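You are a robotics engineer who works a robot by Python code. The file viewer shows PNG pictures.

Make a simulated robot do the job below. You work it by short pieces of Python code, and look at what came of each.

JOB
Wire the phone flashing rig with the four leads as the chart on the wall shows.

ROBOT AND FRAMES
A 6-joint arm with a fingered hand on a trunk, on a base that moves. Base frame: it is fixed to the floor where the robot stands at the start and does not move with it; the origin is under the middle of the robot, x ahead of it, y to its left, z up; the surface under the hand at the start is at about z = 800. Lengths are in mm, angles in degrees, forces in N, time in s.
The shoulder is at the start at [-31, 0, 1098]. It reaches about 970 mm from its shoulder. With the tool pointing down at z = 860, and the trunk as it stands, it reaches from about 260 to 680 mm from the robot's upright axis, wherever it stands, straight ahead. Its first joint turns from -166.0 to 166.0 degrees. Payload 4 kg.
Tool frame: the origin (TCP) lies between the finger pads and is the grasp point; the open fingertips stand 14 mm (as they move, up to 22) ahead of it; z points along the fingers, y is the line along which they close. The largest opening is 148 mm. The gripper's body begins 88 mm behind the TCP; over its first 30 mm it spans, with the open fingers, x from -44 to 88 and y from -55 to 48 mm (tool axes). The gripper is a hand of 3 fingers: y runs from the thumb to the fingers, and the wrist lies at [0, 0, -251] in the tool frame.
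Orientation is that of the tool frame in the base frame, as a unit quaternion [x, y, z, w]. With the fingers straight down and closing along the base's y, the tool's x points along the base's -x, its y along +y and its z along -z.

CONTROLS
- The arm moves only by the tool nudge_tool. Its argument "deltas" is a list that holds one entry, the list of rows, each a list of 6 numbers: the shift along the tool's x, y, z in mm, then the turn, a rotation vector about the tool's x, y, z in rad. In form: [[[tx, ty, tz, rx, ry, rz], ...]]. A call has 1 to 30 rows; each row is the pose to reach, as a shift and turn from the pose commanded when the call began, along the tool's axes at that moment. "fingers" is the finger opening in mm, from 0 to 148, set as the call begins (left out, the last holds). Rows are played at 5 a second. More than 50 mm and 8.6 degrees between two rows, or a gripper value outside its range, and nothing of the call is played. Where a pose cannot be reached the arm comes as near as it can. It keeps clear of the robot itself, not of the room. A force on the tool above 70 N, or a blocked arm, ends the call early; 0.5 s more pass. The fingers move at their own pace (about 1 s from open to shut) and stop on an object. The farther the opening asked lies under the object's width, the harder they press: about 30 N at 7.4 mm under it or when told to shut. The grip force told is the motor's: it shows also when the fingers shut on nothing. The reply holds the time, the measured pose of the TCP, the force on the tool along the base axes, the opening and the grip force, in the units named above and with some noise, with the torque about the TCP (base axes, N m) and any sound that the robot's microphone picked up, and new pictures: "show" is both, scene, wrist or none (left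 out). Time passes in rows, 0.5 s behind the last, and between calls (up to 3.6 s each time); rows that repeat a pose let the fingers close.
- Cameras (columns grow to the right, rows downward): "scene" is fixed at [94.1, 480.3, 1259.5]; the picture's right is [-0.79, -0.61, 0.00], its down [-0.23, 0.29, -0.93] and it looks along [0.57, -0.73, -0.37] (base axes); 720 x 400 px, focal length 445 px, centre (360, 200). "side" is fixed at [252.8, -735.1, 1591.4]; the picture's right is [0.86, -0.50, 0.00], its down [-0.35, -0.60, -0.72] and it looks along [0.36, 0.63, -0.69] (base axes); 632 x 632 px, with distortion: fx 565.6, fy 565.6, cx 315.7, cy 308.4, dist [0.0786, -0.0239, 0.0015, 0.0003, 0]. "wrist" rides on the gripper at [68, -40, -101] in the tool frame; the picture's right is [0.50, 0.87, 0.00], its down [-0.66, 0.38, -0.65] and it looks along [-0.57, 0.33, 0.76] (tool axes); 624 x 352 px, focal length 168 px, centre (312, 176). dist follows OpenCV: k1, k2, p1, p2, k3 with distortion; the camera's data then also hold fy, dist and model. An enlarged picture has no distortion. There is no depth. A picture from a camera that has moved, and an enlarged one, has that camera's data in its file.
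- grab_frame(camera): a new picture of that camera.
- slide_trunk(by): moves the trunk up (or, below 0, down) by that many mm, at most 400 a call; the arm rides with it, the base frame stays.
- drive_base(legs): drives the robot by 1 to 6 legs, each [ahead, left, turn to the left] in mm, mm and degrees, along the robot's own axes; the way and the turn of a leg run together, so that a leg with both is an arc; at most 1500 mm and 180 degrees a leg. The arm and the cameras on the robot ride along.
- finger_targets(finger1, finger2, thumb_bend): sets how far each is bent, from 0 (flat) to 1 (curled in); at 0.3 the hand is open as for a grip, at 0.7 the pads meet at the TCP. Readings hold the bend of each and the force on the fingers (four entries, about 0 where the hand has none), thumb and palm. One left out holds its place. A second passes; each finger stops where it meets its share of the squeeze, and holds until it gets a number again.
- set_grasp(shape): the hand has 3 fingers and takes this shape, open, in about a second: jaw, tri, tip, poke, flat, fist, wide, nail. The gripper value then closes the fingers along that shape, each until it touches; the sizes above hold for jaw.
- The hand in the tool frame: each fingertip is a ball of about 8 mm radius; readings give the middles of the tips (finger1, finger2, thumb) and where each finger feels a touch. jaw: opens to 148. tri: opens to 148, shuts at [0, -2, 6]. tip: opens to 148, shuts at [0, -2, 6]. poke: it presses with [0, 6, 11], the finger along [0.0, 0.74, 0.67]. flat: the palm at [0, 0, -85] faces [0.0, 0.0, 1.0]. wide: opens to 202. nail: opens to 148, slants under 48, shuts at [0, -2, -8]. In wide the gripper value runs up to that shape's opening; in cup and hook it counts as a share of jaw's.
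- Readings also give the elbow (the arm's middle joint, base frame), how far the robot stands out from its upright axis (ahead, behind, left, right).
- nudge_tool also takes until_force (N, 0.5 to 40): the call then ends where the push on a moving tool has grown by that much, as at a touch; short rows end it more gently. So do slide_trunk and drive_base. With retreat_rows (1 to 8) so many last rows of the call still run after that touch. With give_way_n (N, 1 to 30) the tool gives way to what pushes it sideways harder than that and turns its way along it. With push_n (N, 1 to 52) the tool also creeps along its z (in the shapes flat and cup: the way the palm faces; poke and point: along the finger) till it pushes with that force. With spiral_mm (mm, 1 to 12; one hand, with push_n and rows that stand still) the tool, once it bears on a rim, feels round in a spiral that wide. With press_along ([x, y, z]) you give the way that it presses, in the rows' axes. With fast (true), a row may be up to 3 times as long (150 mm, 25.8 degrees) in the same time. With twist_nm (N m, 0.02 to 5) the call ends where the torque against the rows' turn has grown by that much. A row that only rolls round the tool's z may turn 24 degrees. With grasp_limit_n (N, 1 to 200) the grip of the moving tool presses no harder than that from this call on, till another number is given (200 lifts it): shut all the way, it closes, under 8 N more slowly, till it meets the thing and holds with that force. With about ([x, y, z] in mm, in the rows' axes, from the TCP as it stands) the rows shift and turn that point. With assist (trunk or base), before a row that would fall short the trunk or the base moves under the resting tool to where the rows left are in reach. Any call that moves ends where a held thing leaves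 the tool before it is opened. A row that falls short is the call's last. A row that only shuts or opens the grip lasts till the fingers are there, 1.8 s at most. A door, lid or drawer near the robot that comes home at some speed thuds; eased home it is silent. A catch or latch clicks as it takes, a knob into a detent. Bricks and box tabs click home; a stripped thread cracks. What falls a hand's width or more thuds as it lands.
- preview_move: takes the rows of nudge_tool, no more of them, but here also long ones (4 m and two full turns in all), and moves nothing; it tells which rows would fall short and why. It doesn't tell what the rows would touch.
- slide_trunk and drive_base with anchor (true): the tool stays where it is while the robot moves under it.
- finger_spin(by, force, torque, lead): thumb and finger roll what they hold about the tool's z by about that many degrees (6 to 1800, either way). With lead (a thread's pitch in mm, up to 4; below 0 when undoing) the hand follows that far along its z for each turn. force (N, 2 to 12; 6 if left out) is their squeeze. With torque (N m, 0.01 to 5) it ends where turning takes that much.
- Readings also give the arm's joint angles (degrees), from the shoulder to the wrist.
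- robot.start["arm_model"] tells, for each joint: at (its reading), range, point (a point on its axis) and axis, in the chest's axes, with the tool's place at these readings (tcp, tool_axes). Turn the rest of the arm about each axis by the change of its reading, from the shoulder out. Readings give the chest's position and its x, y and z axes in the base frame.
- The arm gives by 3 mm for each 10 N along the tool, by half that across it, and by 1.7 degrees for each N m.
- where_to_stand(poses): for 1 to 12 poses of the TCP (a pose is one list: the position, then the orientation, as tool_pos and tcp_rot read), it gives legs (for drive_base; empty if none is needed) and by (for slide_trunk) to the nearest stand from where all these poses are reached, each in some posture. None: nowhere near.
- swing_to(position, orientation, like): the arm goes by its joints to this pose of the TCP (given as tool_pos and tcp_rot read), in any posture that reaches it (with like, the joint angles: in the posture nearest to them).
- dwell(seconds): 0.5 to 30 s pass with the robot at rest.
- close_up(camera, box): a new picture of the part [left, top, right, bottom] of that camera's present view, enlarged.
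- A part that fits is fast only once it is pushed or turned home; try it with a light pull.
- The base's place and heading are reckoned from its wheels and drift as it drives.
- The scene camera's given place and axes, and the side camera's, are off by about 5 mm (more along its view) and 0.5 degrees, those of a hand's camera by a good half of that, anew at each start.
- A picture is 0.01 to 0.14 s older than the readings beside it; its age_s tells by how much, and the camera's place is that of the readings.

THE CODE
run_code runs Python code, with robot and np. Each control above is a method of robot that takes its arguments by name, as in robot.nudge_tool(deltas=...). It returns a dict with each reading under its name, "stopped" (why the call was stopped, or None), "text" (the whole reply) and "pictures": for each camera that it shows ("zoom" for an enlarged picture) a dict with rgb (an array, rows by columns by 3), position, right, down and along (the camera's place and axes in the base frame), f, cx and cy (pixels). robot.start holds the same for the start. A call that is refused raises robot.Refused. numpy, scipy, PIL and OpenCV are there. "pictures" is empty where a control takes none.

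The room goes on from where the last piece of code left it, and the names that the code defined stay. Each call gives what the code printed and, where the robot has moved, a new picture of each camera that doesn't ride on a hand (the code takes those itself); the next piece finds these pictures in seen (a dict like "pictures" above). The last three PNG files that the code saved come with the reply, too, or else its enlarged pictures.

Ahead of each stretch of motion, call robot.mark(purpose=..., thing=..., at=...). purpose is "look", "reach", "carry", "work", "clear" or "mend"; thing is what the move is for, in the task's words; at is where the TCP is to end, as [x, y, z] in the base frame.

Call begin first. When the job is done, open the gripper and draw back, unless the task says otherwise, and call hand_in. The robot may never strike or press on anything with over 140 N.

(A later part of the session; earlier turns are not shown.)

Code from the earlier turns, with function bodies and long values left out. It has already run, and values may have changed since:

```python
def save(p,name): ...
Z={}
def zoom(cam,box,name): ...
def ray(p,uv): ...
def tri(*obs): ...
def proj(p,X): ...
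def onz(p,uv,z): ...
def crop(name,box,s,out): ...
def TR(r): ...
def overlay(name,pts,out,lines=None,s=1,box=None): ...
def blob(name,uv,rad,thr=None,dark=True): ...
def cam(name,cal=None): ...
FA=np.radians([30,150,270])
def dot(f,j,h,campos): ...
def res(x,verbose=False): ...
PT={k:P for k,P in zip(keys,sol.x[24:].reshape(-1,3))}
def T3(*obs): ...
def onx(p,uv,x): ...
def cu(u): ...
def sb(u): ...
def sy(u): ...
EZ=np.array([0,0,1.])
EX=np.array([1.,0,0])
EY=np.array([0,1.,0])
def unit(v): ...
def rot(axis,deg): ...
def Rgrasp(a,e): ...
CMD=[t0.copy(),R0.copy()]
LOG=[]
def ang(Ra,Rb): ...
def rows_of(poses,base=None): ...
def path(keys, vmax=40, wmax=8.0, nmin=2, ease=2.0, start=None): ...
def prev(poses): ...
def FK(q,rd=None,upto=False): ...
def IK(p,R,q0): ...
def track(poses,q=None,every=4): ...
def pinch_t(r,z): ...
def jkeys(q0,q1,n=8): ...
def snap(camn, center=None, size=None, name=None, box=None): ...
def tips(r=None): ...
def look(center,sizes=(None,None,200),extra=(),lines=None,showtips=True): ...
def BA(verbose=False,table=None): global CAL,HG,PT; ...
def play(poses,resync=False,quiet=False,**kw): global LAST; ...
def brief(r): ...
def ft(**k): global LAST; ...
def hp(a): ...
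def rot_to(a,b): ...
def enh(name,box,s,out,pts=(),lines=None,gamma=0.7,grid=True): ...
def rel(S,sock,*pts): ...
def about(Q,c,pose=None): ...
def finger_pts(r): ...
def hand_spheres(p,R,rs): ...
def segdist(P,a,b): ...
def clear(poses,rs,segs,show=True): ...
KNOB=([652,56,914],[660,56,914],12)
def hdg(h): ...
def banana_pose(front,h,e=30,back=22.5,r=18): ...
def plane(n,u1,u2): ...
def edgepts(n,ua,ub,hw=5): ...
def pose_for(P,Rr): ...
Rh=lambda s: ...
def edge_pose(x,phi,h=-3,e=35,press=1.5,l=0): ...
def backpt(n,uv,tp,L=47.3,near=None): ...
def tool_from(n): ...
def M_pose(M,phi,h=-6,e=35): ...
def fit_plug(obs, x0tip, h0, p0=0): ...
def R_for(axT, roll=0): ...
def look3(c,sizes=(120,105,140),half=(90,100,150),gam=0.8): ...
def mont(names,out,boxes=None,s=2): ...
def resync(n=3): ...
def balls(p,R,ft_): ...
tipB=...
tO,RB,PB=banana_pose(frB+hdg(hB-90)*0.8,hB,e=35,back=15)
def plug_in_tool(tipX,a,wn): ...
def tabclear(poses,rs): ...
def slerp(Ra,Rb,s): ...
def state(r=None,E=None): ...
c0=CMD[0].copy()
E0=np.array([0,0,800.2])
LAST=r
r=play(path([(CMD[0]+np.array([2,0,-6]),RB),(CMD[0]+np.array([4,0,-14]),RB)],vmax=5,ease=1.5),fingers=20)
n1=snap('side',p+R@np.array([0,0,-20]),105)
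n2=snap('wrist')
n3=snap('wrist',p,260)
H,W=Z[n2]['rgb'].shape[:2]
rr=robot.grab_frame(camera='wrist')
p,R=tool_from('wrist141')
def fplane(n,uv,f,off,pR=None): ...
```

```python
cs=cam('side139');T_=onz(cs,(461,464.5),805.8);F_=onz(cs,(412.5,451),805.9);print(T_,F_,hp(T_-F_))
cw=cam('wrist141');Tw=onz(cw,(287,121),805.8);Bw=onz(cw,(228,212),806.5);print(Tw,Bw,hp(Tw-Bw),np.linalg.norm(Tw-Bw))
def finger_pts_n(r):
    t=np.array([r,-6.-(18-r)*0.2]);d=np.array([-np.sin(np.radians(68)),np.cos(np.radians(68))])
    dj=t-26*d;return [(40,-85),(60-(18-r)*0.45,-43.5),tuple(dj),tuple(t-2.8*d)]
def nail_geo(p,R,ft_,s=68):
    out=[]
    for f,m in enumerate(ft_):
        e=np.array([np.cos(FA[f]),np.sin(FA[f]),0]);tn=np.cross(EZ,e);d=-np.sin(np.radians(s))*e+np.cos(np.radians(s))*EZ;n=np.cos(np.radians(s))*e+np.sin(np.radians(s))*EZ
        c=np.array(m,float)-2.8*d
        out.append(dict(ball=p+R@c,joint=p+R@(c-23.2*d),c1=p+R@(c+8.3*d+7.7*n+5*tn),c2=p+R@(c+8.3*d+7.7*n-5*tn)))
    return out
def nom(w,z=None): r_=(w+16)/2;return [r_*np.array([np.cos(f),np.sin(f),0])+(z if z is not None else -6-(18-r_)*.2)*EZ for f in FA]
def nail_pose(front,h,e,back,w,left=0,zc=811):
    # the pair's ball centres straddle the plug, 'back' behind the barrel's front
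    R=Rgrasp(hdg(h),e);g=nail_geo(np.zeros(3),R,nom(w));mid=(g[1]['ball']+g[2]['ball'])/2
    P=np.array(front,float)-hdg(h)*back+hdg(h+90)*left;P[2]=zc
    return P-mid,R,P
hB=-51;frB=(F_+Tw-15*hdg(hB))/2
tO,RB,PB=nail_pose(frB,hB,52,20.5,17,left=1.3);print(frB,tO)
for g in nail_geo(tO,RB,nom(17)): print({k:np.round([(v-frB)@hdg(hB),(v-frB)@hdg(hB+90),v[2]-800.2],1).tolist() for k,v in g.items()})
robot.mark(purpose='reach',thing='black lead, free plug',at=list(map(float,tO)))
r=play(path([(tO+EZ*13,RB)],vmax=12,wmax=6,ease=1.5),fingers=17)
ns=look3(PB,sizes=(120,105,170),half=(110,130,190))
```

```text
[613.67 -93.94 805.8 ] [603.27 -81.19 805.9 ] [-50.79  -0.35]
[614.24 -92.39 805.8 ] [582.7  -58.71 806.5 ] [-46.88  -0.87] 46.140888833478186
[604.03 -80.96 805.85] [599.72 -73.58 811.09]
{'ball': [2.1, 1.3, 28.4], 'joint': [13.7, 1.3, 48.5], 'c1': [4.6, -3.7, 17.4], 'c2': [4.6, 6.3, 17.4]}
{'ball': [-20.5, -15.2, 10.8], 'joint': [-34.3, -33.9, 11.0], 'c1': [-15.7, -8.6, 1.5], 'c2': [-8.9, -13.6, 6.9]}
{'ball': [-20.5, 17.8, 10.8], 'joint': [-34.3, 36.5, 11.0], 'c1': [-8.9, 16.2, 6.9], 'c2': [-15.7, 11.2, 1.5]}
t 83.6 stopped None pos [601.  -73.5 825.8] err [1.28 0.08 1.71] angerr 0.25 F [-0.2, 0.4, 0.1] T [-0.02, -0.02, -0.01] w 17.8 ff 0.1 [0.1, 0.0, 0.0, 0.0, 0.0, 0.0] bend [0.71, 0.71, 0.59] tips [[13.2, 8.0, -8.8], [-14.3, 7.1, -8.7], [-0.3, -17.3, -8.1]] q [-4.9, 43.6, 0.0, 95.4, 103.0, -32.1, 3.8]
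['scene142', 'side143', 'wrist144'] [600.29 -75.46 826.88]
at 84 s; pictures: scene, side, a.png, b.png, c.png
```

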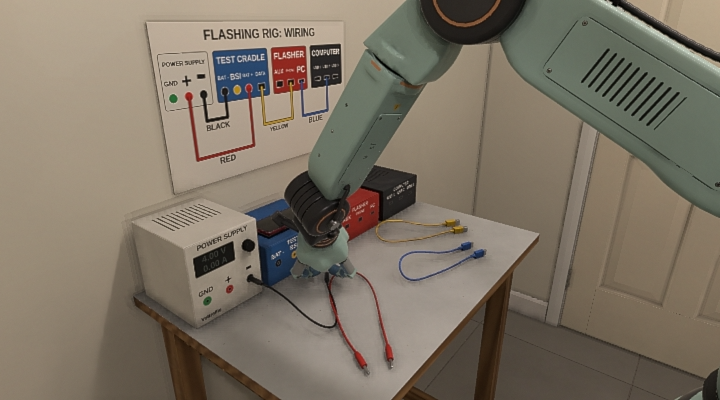

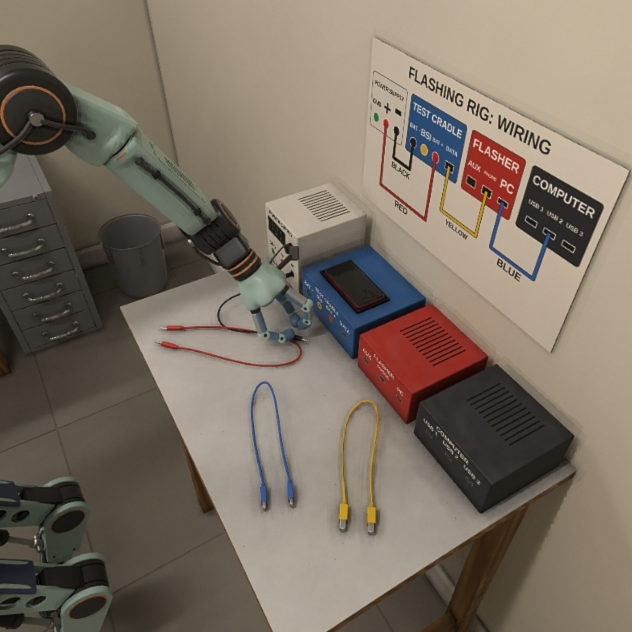

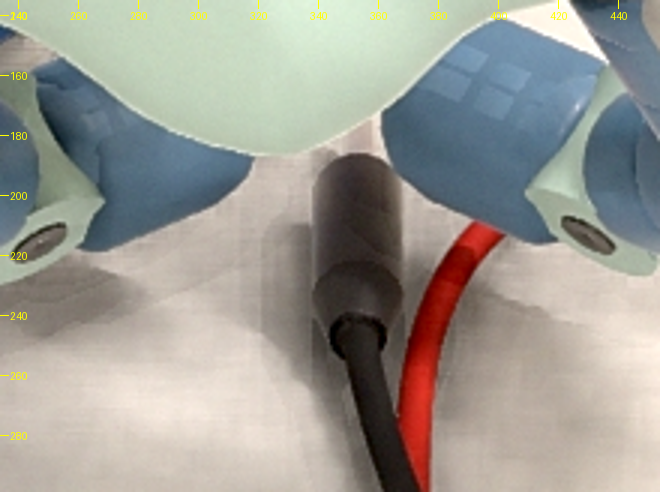

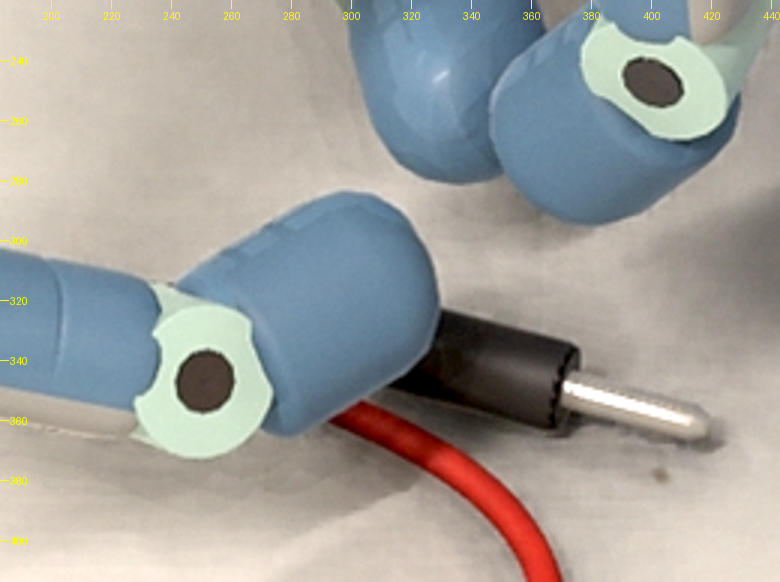

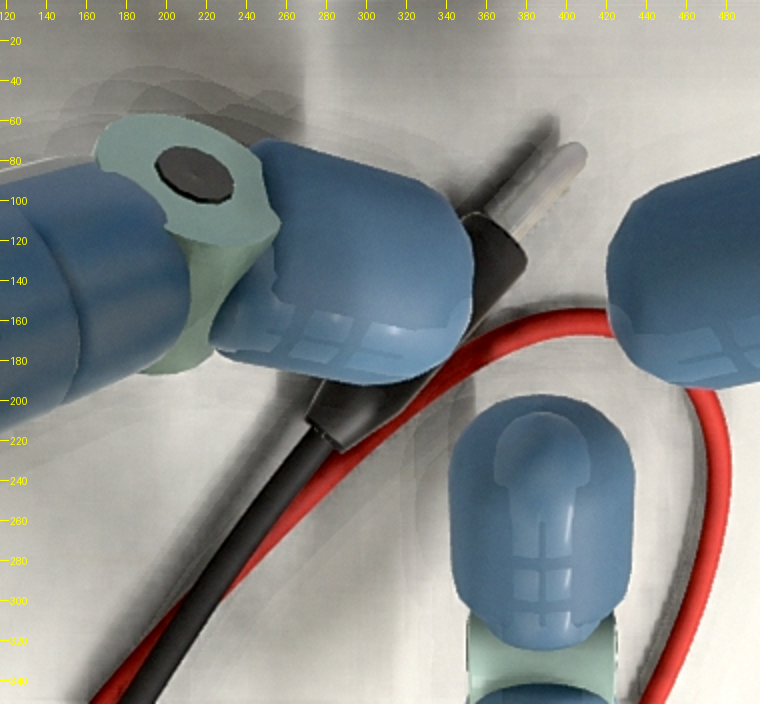

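```python
p,R=tool_from('wrist144')
print('f2 distal',fplane('side143',(251.5,346.5),1,8,(p,R)),'ctr',fplane('side143',(298,317),1,0,(p,R)))
print('th distal',fplane('wrist144',(214,87),2,8),'ctr',fplane('wrist144',(300,140),2,0))
tp,a=fit_plug([('side143',(420,362),0),('side143',(371,348.5),15),('scene142',(353,247),47.3)],tipB,hB)
cw=cam('wrist144');Tw=onz(cw,(407,74),tp[2]);Bw=onz(cw,(280,217),(tp-47.3*a)[2]);print('wrist',Tw,Bw,hp(Tw-Bw),'fixed',tp,tp-47.3*a)
# hubs of the distal joints seen by the fixed cameras
print('f2 hub',T3(('side143',(251.5,346.5)),('scene142',(430,213))))
g=nail_geo(p,R,nom(17,-8.5),72)
for f in (1,2):
    print(f,g[f]['joint'],g[f]['ball'],proj(cam('scene142'),g[f]['joint']),proj(cam('scene142'),g[f]['ball']))
overlay(cam('scene142'),[list(x['ball'])+[8] for x in g]+[x['joint'] for x in g]+[x['c1'] for x in g[1:2]]+[g[2]['c2']],'a.png',s=3,box=(200,100,500,320))
overlay(cam('side143'),[list(x['ball'])+[8] for x in g]+[x['joint'] for x in g],'b.png',s=3,box=(180,200,460,420))
overlay(cam('wrist144'),[list(x['ball'])+[8] for x in g]+[x['joint'] for x in g],'c.png',s=2)
```

```text
f2 distal [ 36.87 -15.66] ctr [17.87 -7.97]
th distal [ 38.26 -13.47] ctr [19.73 -6.66]
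tip [616.44 -88.46 799.67] heading/pitch [-42.68  -9.7 ] res [-1.83 -0.42  1.85  0.38  0.05  0.01]
wrist [612.91 -97.62 799.67] [583.28 -58.81 807.64] [-52.63  -9.27] fixed [616.44 -88.46 799.67] [582.16 -56.85 807.64]
f2 hub (array([564.86, -73.18, 819.2 ]), [0.8830781260994115, 0.8830781260991093])
1 [555.91 -77.31 827.06] [579.01 -75.52 828.29] [457.84 193.21] [397.8  168.95]
2 [611.49 -32.48 827.39] [604.84 -54.68 828.44] [228.96 195.21] [292.89 169.84]
at 84 s; pictures: a.png, b.png, c.png
```

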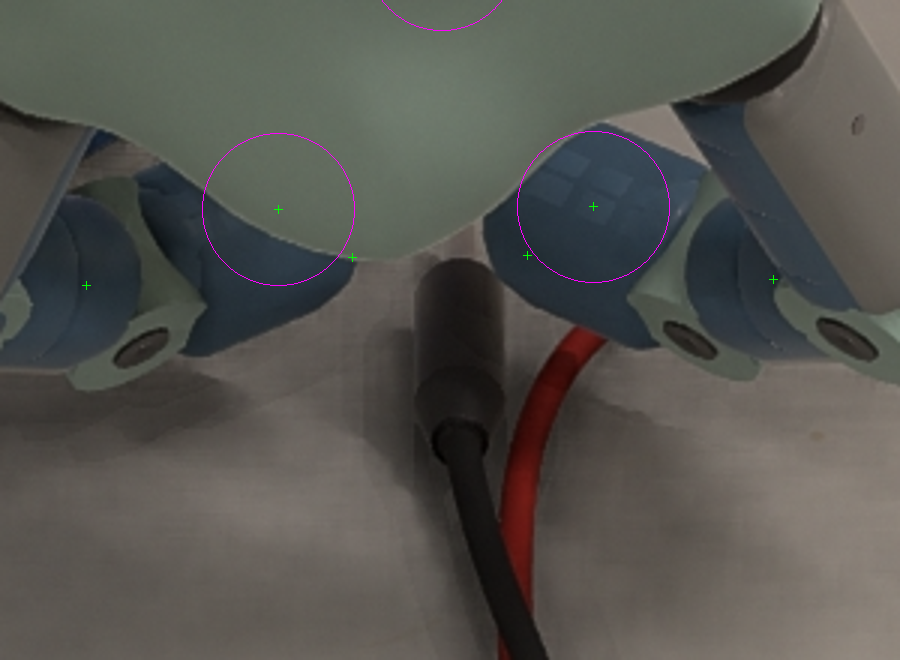

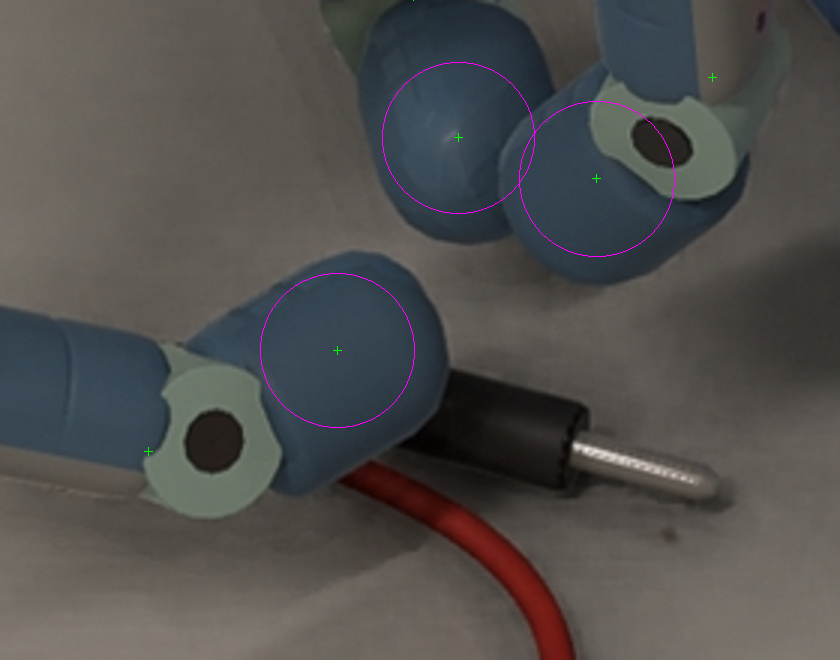

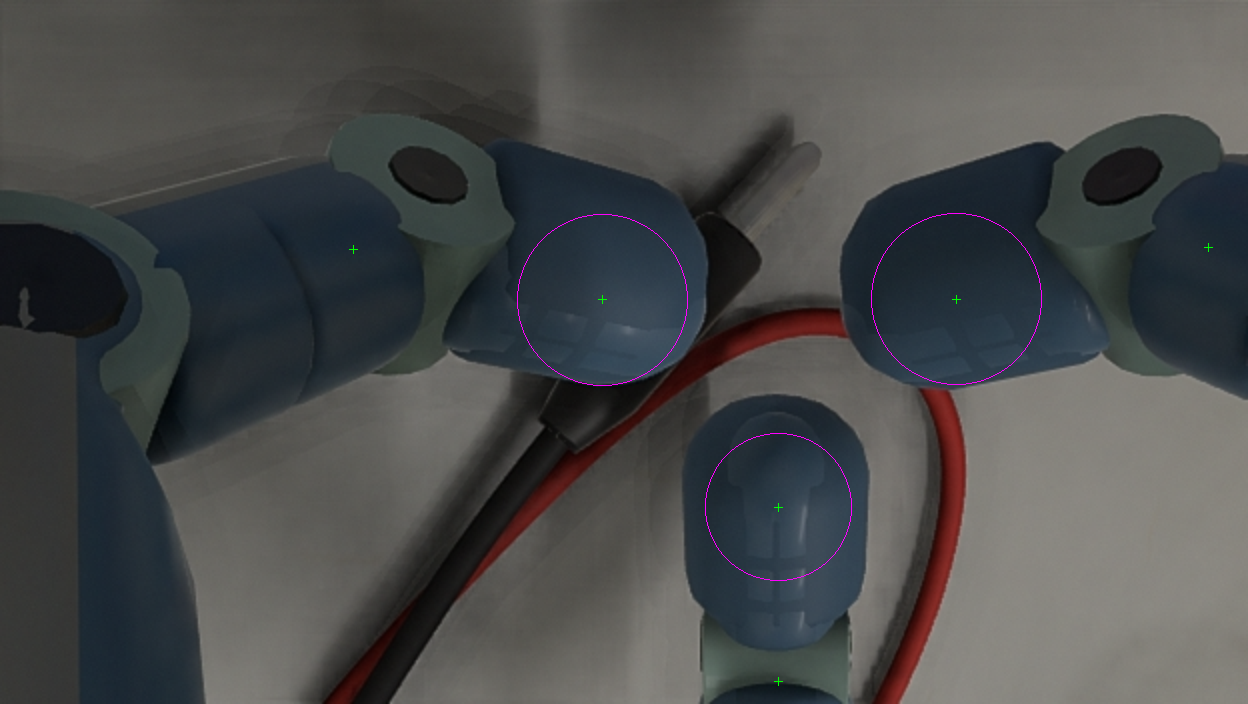

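```python
g=nail_geo(CMD[0],CMD[1],nom(17,-8.5),73);mid=(g[1]['ball']+g[2]['ball'])/2;print(mid)
RB=Rgrasp(hdg(-50),54);g0=nail_geo(np.zeros(3),RB,nom(17,-8.5),73);m0=(g0[1]['ball']+g0[2]['ball'])/2
tgt=mid+hdg(hB-90)*3.0+hdg(hB)*0.3
keys=[(np.r_[tgt[:2],818.]-m0,RB),(np.r_[tgt[:2],805.5]-m0,RB)]
P=path(keys[:1],vmax=5,ease=1,nmin=2)+[(np.r_[tgt[:2],z]-m0,RB) for z in (814,811,809,807.5,806)]
r=play(P,until_force=4.5,grasp_limit_n=7)
def nstate(r=None,O=None,h=None):
    r=r or LAST;t,R=TR(r);O=frB if O is None else O;h=hB if h is None else h
    f=lambda v:np.round([(v-O)@hdg(h),(v-O)@hdg(h+90),v[2]-800.2],1).tolist()
    for i,g in enumerate(nail_geo(t,R,r['fingertips'],73)):
        c=(r.get('touch') or [None]*3)[i]
        print(i,'ball',f(g['ball']),'corner',f(g['c1' if i==1 else 'c2']),'touch',None if c is None else f(t+R@np.array(c)),'touch-ball',None if c is None else np.round(np.array(f(t+R@np.array(c)))-f(g['ball']),1))
nstate()
ns=look3(PB,sizes=(120,105,170),half=(110,130,190))
```

```text
[591.36 -63.24 825.53]
t 86.0 stopped stopped in row 8: the force on the tool changed by as much as was asked; the commanded pose now lies on the row's line, as far along as the tool got pos [598.8 -75.6 808.2] err [ 1.08 -0.1   0.  ] angerr 0.40 F [0.1, -0.6, 0.9] T [0.0, -0.06, -0.02] w 17.2 ff 0.0 [0.1, 0.0, 0.0, 0.1, 1.1, 0.0] bend [0.71, 0.71, 0.59] tips [[14.6, 7.6, -8.4], [-14.3, 7.1, -8.7], [-0.5, -16.3, -8.4]] q [-4.0, 45.1, 0.0, 95.2, 103.0, -29.8, 2.5]
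  extra {'touch': [None, None, [-4.1, -40.0, -7.3]]}
0 ball [2.5, 0.3, 26.7] corner [3.6, 5.3, 15.5] touch None touch-ball None
1 ball [-20.9, -16.6, 9.7] corner [-16.5, -9.1, 0.9] touch None touch-ball None
2 ball [-21.3, 15.2, 9.6] corner [-16.6, 7.9, 0.8] touch [-31.6, 31.3, 0.1] touch-ball [-10.3  16.1  -9.5]
['scene145', 'side146', 'wrist147'] [598.52 -76.26 808.43]
at 86 s; pictures: scene, side, a.png, b.png, c.png
```

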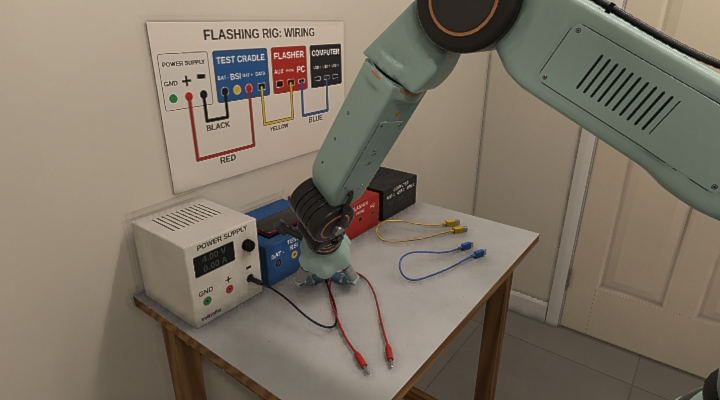

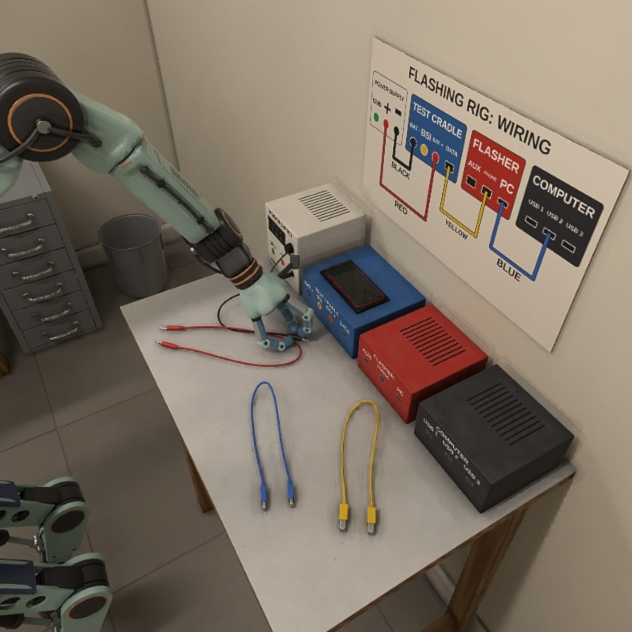

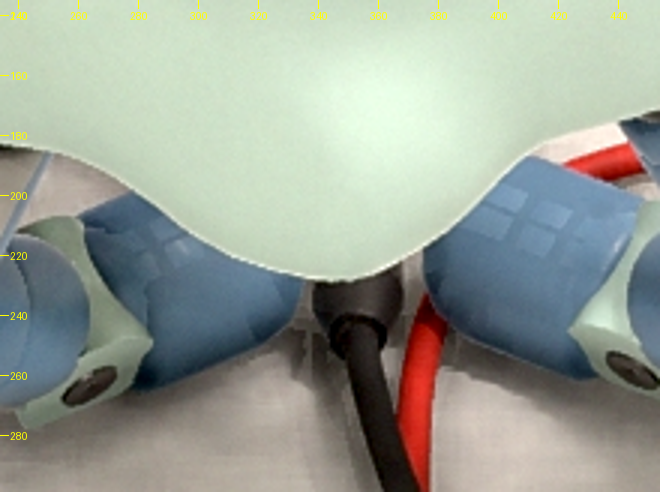

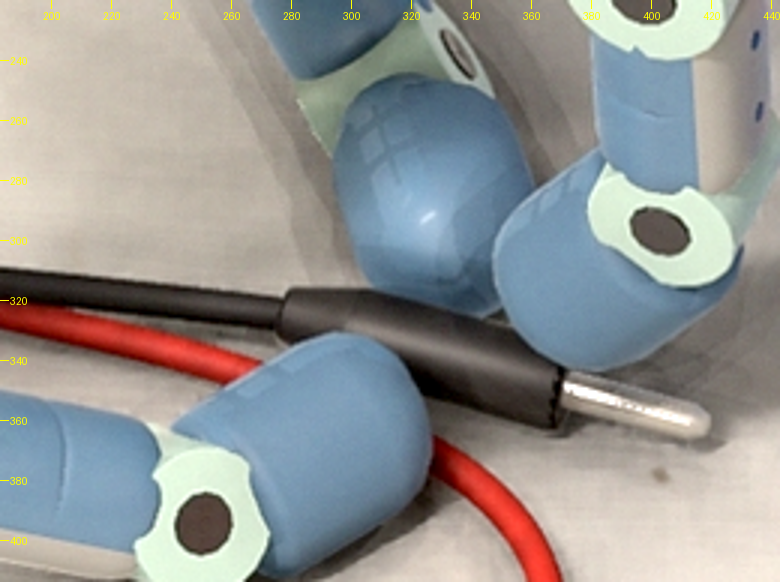

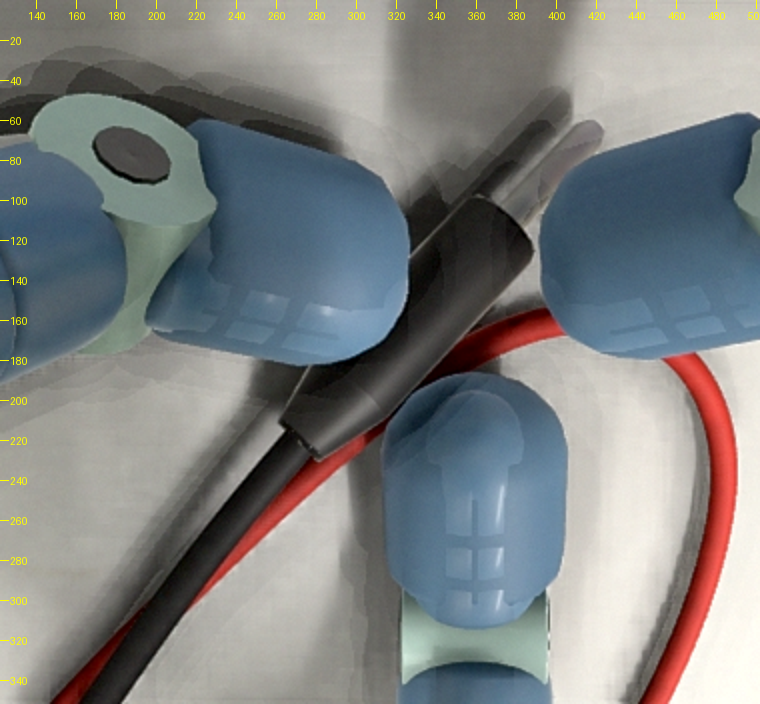

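```python
c0=CMD[0].copy()
r=play([(c0-EZ*1.2,RB),(c0-EZ*2.0,RB),(c0-EZ*2.0,RB),(c0-EZ*2.0,RB)],fingers=0,grasp_limit_n=8)
nstate()
ns=look3(PB,sizes=(120,105,170),half=(110,130,190))
```

```text
t 87.2 stopped None pos [597.9 -74.3 807.6] err [0.18 1.2  1.4 ] angerr 0.29 F [0.7, 1.2, 2.5] T [0.05, -0.01, -0.02] w 6.6 ff 6.8 [2.1, 4.4, 0.0, 0.0, 5.7, 0.1] bend [0.76, 0.72, 0.61] tips [[5.4, 3.1, -10.0], [-11.8, 7.8, -8.0], [0.9, -14.2, -8.0]] q [-4.0, 45.2, 0.0, 95.2, 102.8, -29.8, 2.7]
  extra {'mean force': [0.62, 0.17, 3.41], 'touch': [[-0.5, 0.3, -2.8], [-7.9, 1.7, -1.3], [-4.9, -7.6, -0.3]]}
0 ball [-8.2, -0.5, 21.4] corner [-7.2, 4.5, 10.1] touch [-10.9, -1.1, 9.5] touch-ball [ -2.7  -0.6 -11.9]
1 ball [-20.1, -15.8, 10.0] corner [-15.7, -8.3, 1.2] touch [-14.5, -6.1, 4.9] touch-ball [ 5.6  9.7 -5.1]
2 ball [-20.8, 14.2, 10.0] corner [-16.0, 6.9, 1.2] touch [-15.8, 3.4, 2.9] touch-ball [  5.  -10.8  -7.1]
['scene148', 'side149', 'wrist150'] [598.38 -78.69 806.43]
at 87 s; pictures: scene, side, a.png, b.png, c.png
```

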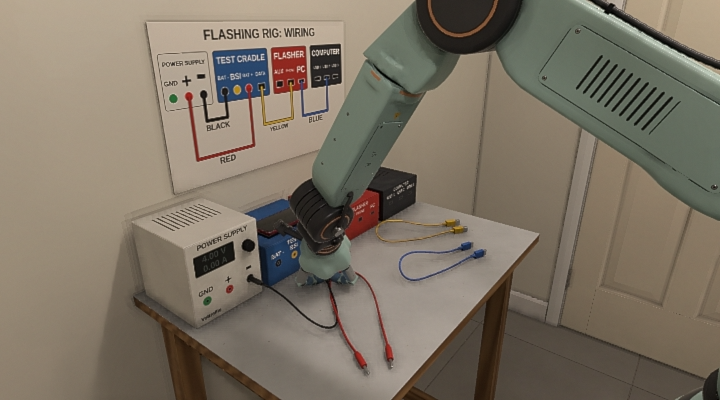

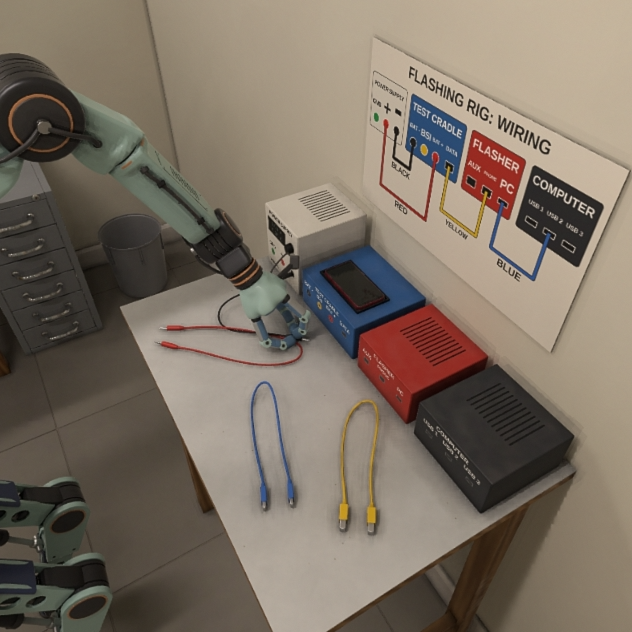

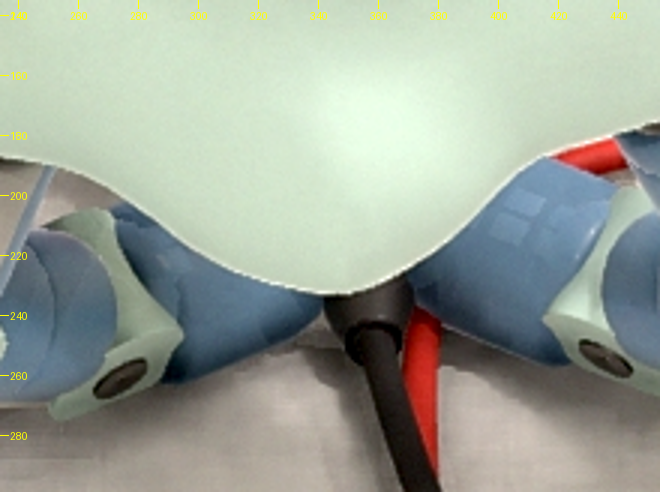

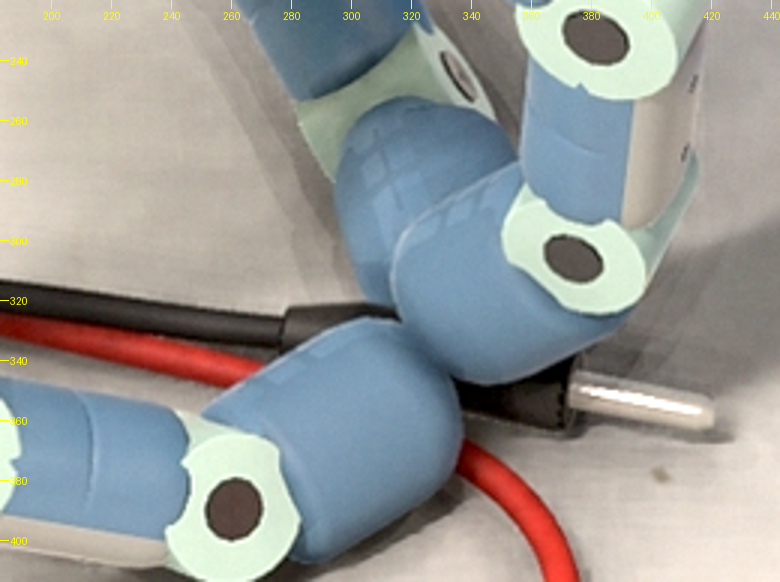

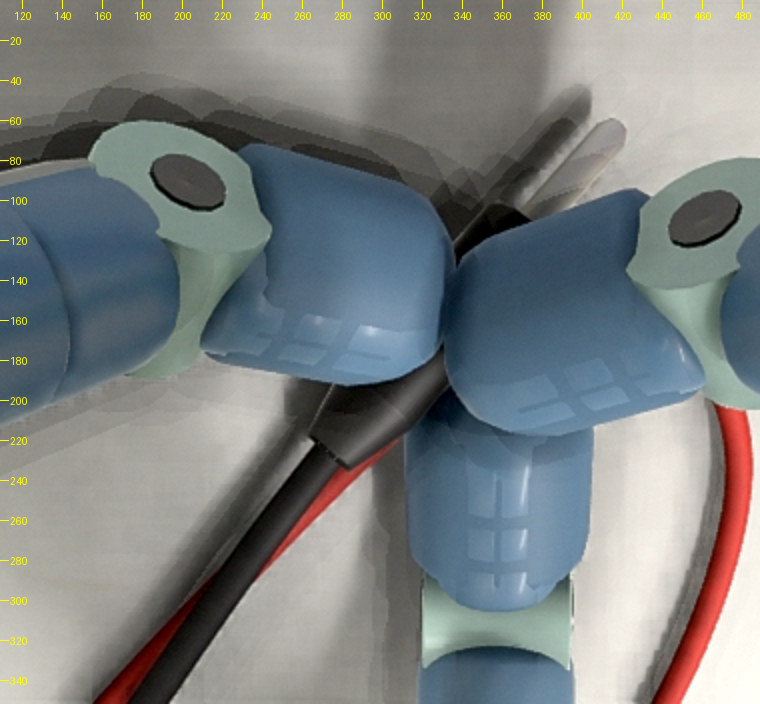

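```python
robot.mark(purpose='carry',thing='black lead, free plug, to the cradle BAT- socket',at=[636,-9.6,846])
c0=CMD[0].copy()
P=[(c0+EZ*2,RB),(c0+EZ*7,RB)]+path([(c0+np.array([0,12,30]),rot(EZ,12)@Rgrasp(hdg(-50),49))],vmax=12,wmax=6,ease=1,start=(c0+EZ*7,RB))
r=play(P,grasp_limit_n=12)
nstate()
ns=look3(TR(r)[0],sizes=(120,105,200),half=(130,150,220))
```

```text
t 89.1 stopped None pos [598.4 -64.4 836.2] err [ 0.68 -0.9   0.  ] angerr 0.20 F [0.1, -0.7, -0.3] T [0.0, 0.0, 0.0] w 3.2 ff 8.1 [8.3, 7.4, 0.0, 0.0, 8.5, 0.2] bend [0.78, 0.73, 0.61] tips [[2.0, 0.4, -12.5], [-8.6, 7.8, -7.8], [-0.2, -11.9, -7.3]] q [-4.2, 40.2, 0.0, 103.5, 78.8, -27.1, 16.4]
  extra {'touch': [[-1.6, -1.0, -6.8], [-4.9, 2.8, -4.2], [-3.3, -6.6, -2.4]]}
0 ball [-21.7, 5.5, 49.1] corner [-20.8, 10.8, 38.0] touch [-22.2, 4.8, 39.9] touch-ball [-0.5 -0.7 -9.2]
1 ball [-22.5, -9.1, 39.3] corner [-19.0, -0.7, 30.9] touch [-20.1, 0.2, 37.3] touch-ball [ 2.4  9.3 -2. ]
2 ball [-29.9, 15.7, 37.2] corner [-23.1, 9.7, 28.9] touch [-23.4, 8.6, 33.8] touch-ball [ 6.5 -7.1 -3.4]
['scene151', 'side152', 'wrist153'] [598.87 -65.5  835.99]
at 89 s; pictures: scene, side, a.png, b.png, c.png
```

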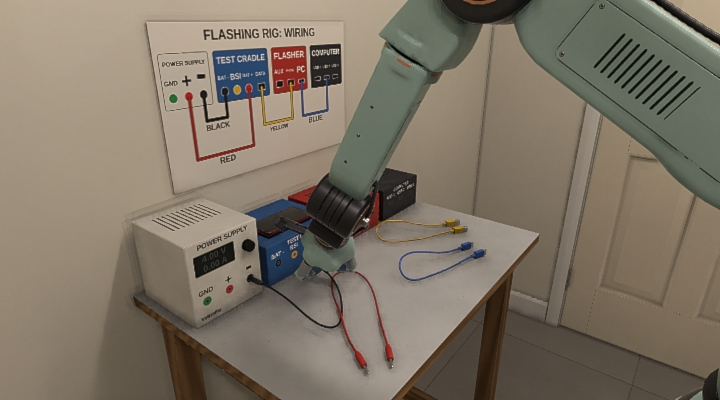

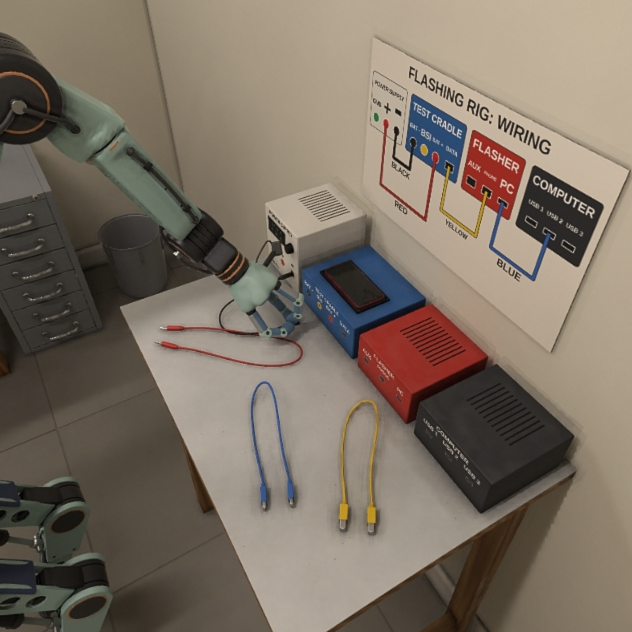

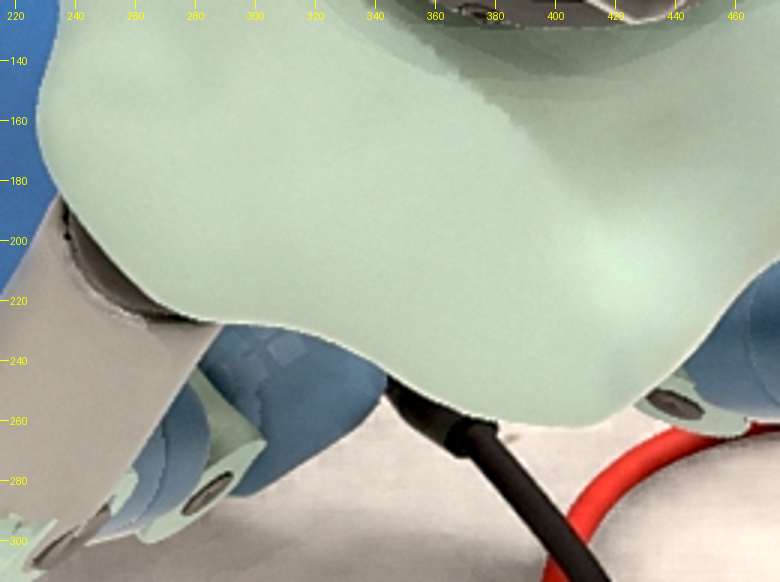

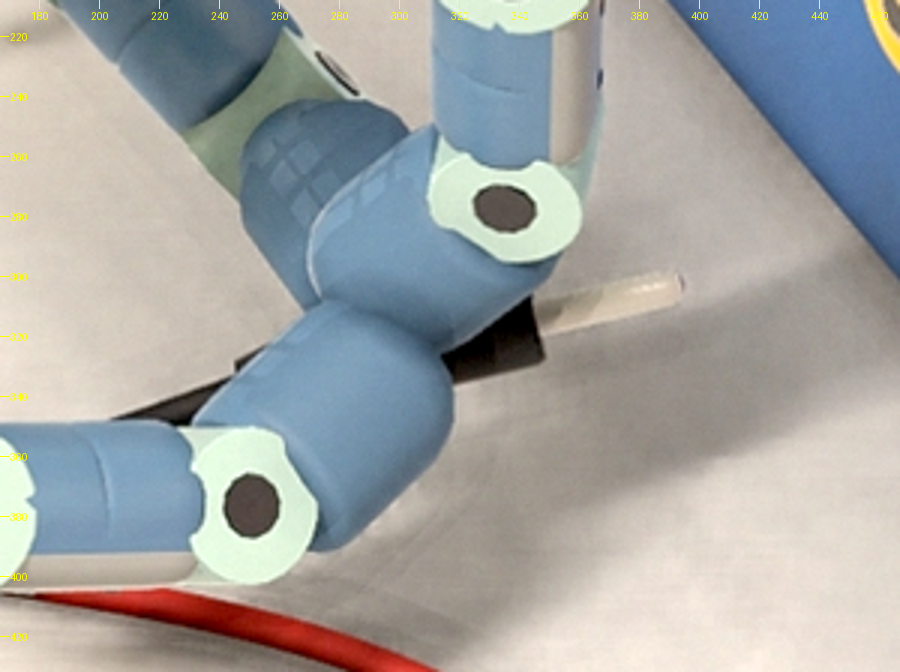

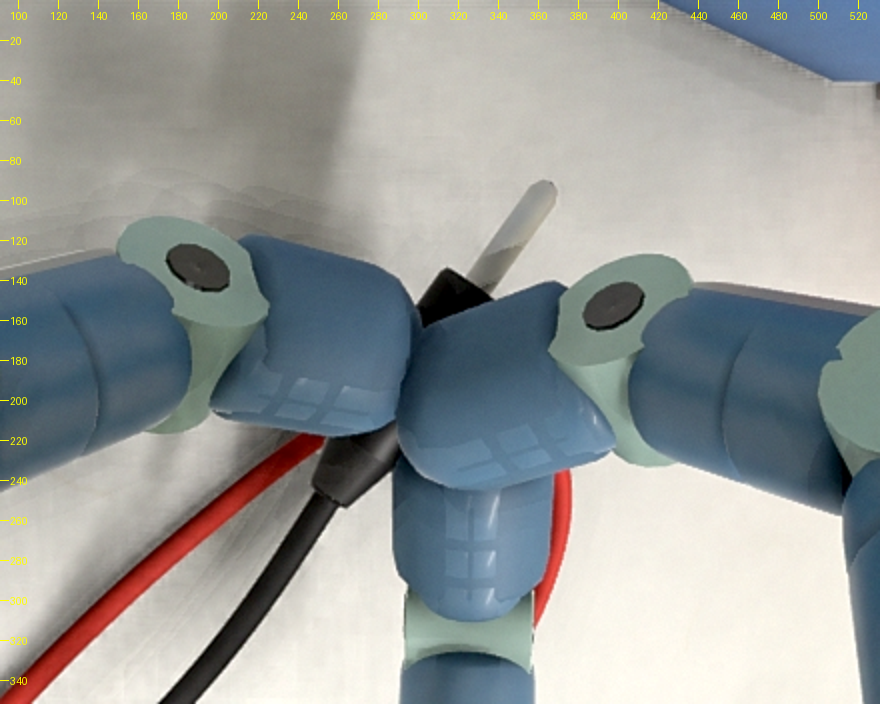

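```python
tp,a=fit_plug([('side152',(394.5,303),0),('side152',(346,314),15),('wrist153',(367,91),0),('wrist153',(255,249),47.3),('scene151',(373,266),47.3)],np.array([620,-80,835.]),-35)
print(T3(('side152',(394.5,303)),('wrist153',(367,91))),T3(('scene151',(373,266)),('wrist153',(255,249))))
p,R=tool_from('wrist153');tT,aT=R.T@(tp-p),R.T@a;print('tip in tool',tT,'axis',aT,'off z %.1f'%np.degrees(np.arccos(aT[2])),'toward',np.degrees(np.arctan2(aT[1],aT[0])))
for c in LAST['touch']: d=np.array(c)-tT;print('behind tip %.1f'%-(d@aT),'radial',np.linalg.norm(d-aT*(d@aT)),d-aT*(d@aT))
print('f1 distal',fplane('side152',(335,277.5),0,8,(p,R)),fplane('wrist153',(397.5,152),0,8))
n=snap('side',p+R@np.array([0,0,-30]),150);H,W=Z[n]['rgb'].shape[:2];enh(n,(0,0,W,H),2,'a.png');print(n)
```

```text
tip [622.71 -72.08 839.22] heading/pitch [-20.55  11.91] res [ 2.16 -1.9   4.63 -0.32 -1.82  3.   -1.48  1.22  0.71 -0.18]
(array([622.72, -72.25, 838.99]), [0.8415718409090098, 0.841571840909064]) (array([579.74, -56.1 , 829.28]), [0.18100165236941484, 0.18100165236946067])
tip in tool [21.52  1.53 12.53] axis [0.87 0.17 0.46] off z 62.9 toward 10.931181755229222
behind tip 29.4 radial 6.911748401373093 [ 2.61  2.44 -5.92]
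behind tip 30.5 radial 7.020932391978281 [ 0.24  6.42 -2.83]
behind tip 29.9 radial 3.595352509367881 [ 1.28 -3.09 -1.32]
f1 distal [ 23.54 -17.26] [ 23.81 -12.93]
side154
at 89 s; pictures: a.png
```

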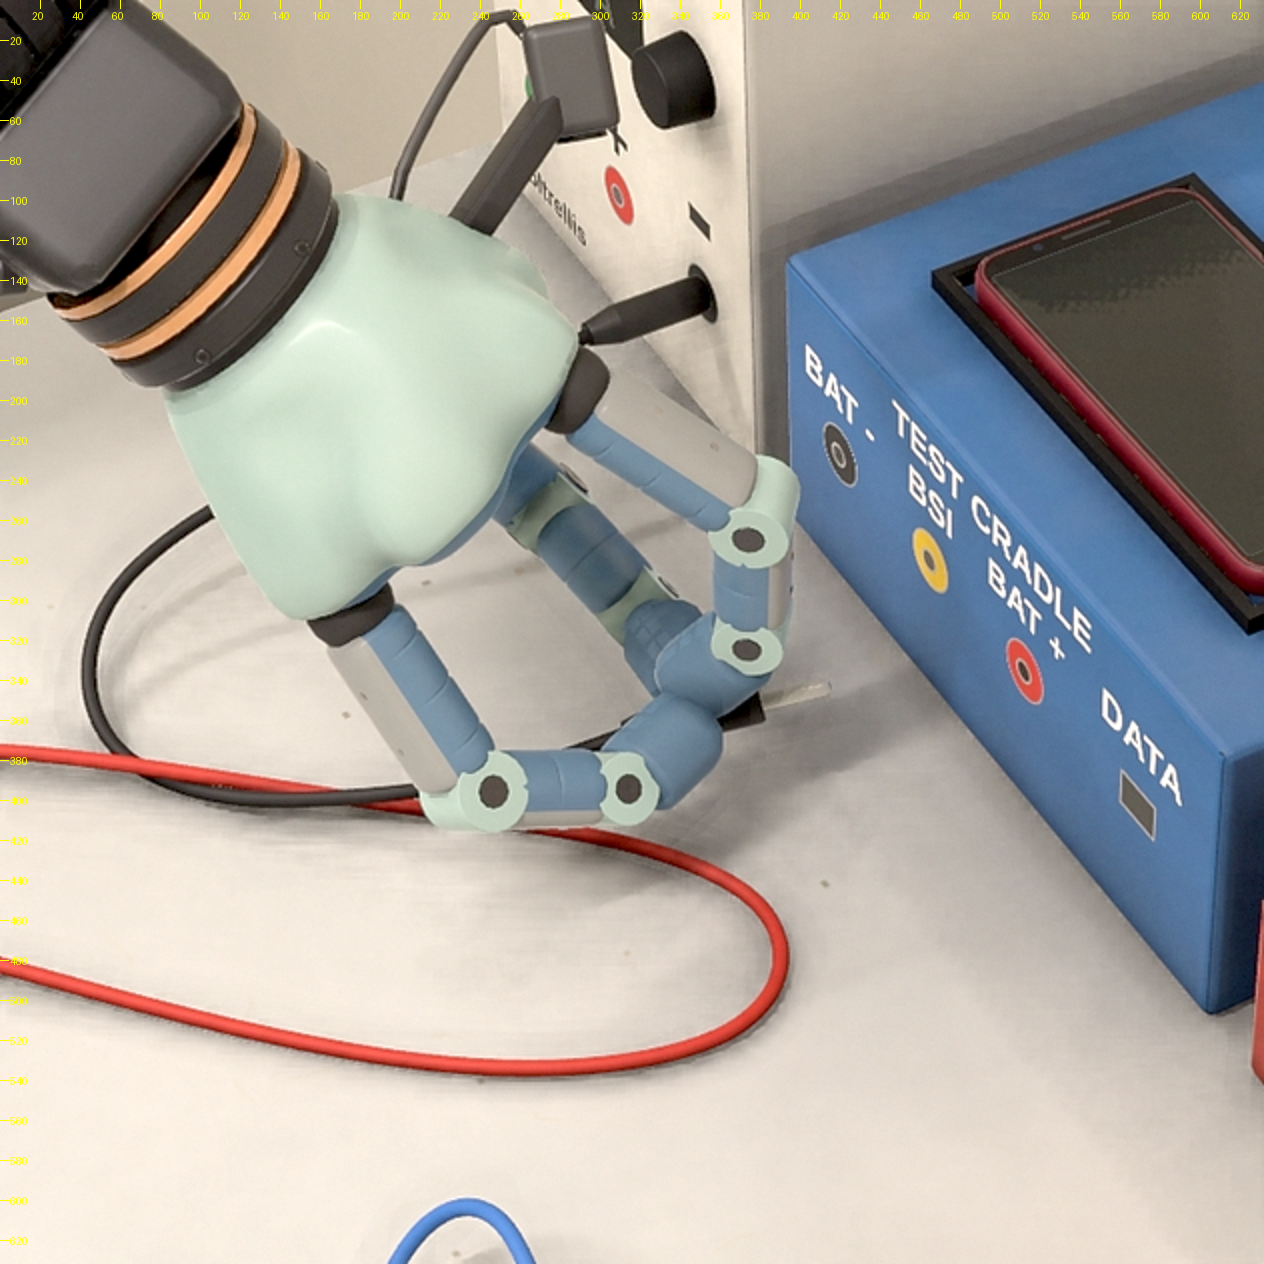

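```python
S=np.array(PT['BAT-'],float);print(S)
def hand_spheres(p,R,rs,shape=None):
    out=[];fp=finger_pts_n if (shape or SHAPE[0])=='nail' else finger_pts
    for f,r in enumerate(rs):
        e=np.array([np.cos(FA[f]),np.sin(FA[f]),0]);P=[p+R@(e*a+EZ*b) for a,b in fp(r)]
        for i in range(3):
            for s in np.linspace(0,1,6): out.append(np.r_[P[i]*(1-s)+P[i+1]*s,[10,9.5,10-2*s][i],f])
    return np.array(out)
def finger_pts_n(r):
    z=np.interp(r,[2,6,12,33],[-12.5,-10,-8,-6]);s=np.radians(np.interp(r,[2,12,33],[82,73,66]));d=np.array([-np.sin(s),np.cos(s)]);t=np.array([r,z])
    return [(40,-85),(np.interp(r,[2,18],[47,60]),-42.5),tuple(t-22*d),tuple(t-2.8*d)]
SHAPE=['nail']
R1=rot(EY,-22)@R_for(aT,-8)
Sp=tT-2*aT
p1=S+np.array([-11,0,0])-R1@Sp
print(hp(R1[:,2]),p1)
P=path([((CMD[0]+p1)/2+np.array([-6,0,4]),slerp(CMD[1],R1,.6)),(p1,R1)],vmax=22,wmax=6,ease=2)
segs=[KNOB,([636,58,842.8],[660,58,842.8],5.5),([628,58,842],[560,58,830],2)]
clear(P,[2,11.5,12],segs);prev(P)
r=play(P)
ns=look3(S-EX*8,sizes=(120,105,150),half=(90,100,150))
```

```text
[660.3   -9.62 842.71]
[ -9.35 -40.29] [627.53 -11.98 835.79]
[597.81 -61.92 836.97] [79.96 56.55 42.91 45.76 26.33]
[598.99 -56.38 838.66] [79.71 55.67 39.21 45.08 26.99]
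[602.28 -47.51 839.76] [78.04 52.95 33.   42.49 26.71]
[606.8  -37.38 840.  ] [75.92 49.27 25.86 38.67 25.6 ]
[615.44 -25.29 838.65] [72.13 39.87 16.47 30.75 22.93]
[624.48 -15.28 836.56] [63.29 29.34  8.07 22.22 19.93]
[627.53 -11.98 835.79] [59.64 25.76  5.31 19.33 18.87]
every row is in reach
fingertips at the last pose, as now bent (base frame): [[621.0, -11.0, 845.0], [618.0, -21.0, 837.0], [622.0, 0.0, 837.0]]
t 90.8 stopped None pos [627.9 -12.  834.9] err [ 0.37 -0.02 -0.89] angerr 0.32 F [0.3, 0.6, -0.6] T [-0.01, 0.04, 0.02] w 2.8 ff 8.4 [9.4, 8.2, 0.0, 0.0, 9.1, 0.0] bend [0.78, 0.73, 0.62] tips [[2.4, 0.9, -11.4], [-8.6, 7.8, -7.8], [-0.2, -11.9, -7.3]] q [-2.2, 41.7, 0.0, 109.0, 17.6, -30.1, 61.1]
  extra {'touch': [[-2.3, -1.3, -7.8], [-3.7, 3.7, -4.6], [-3.0, -6.5, -1.8]]}
['scene155', 'side156', 'wrist157'] [628.26 -15.23 835.74]
at 91 s; pictures: scene, side, a.png, b.png, c.png
```

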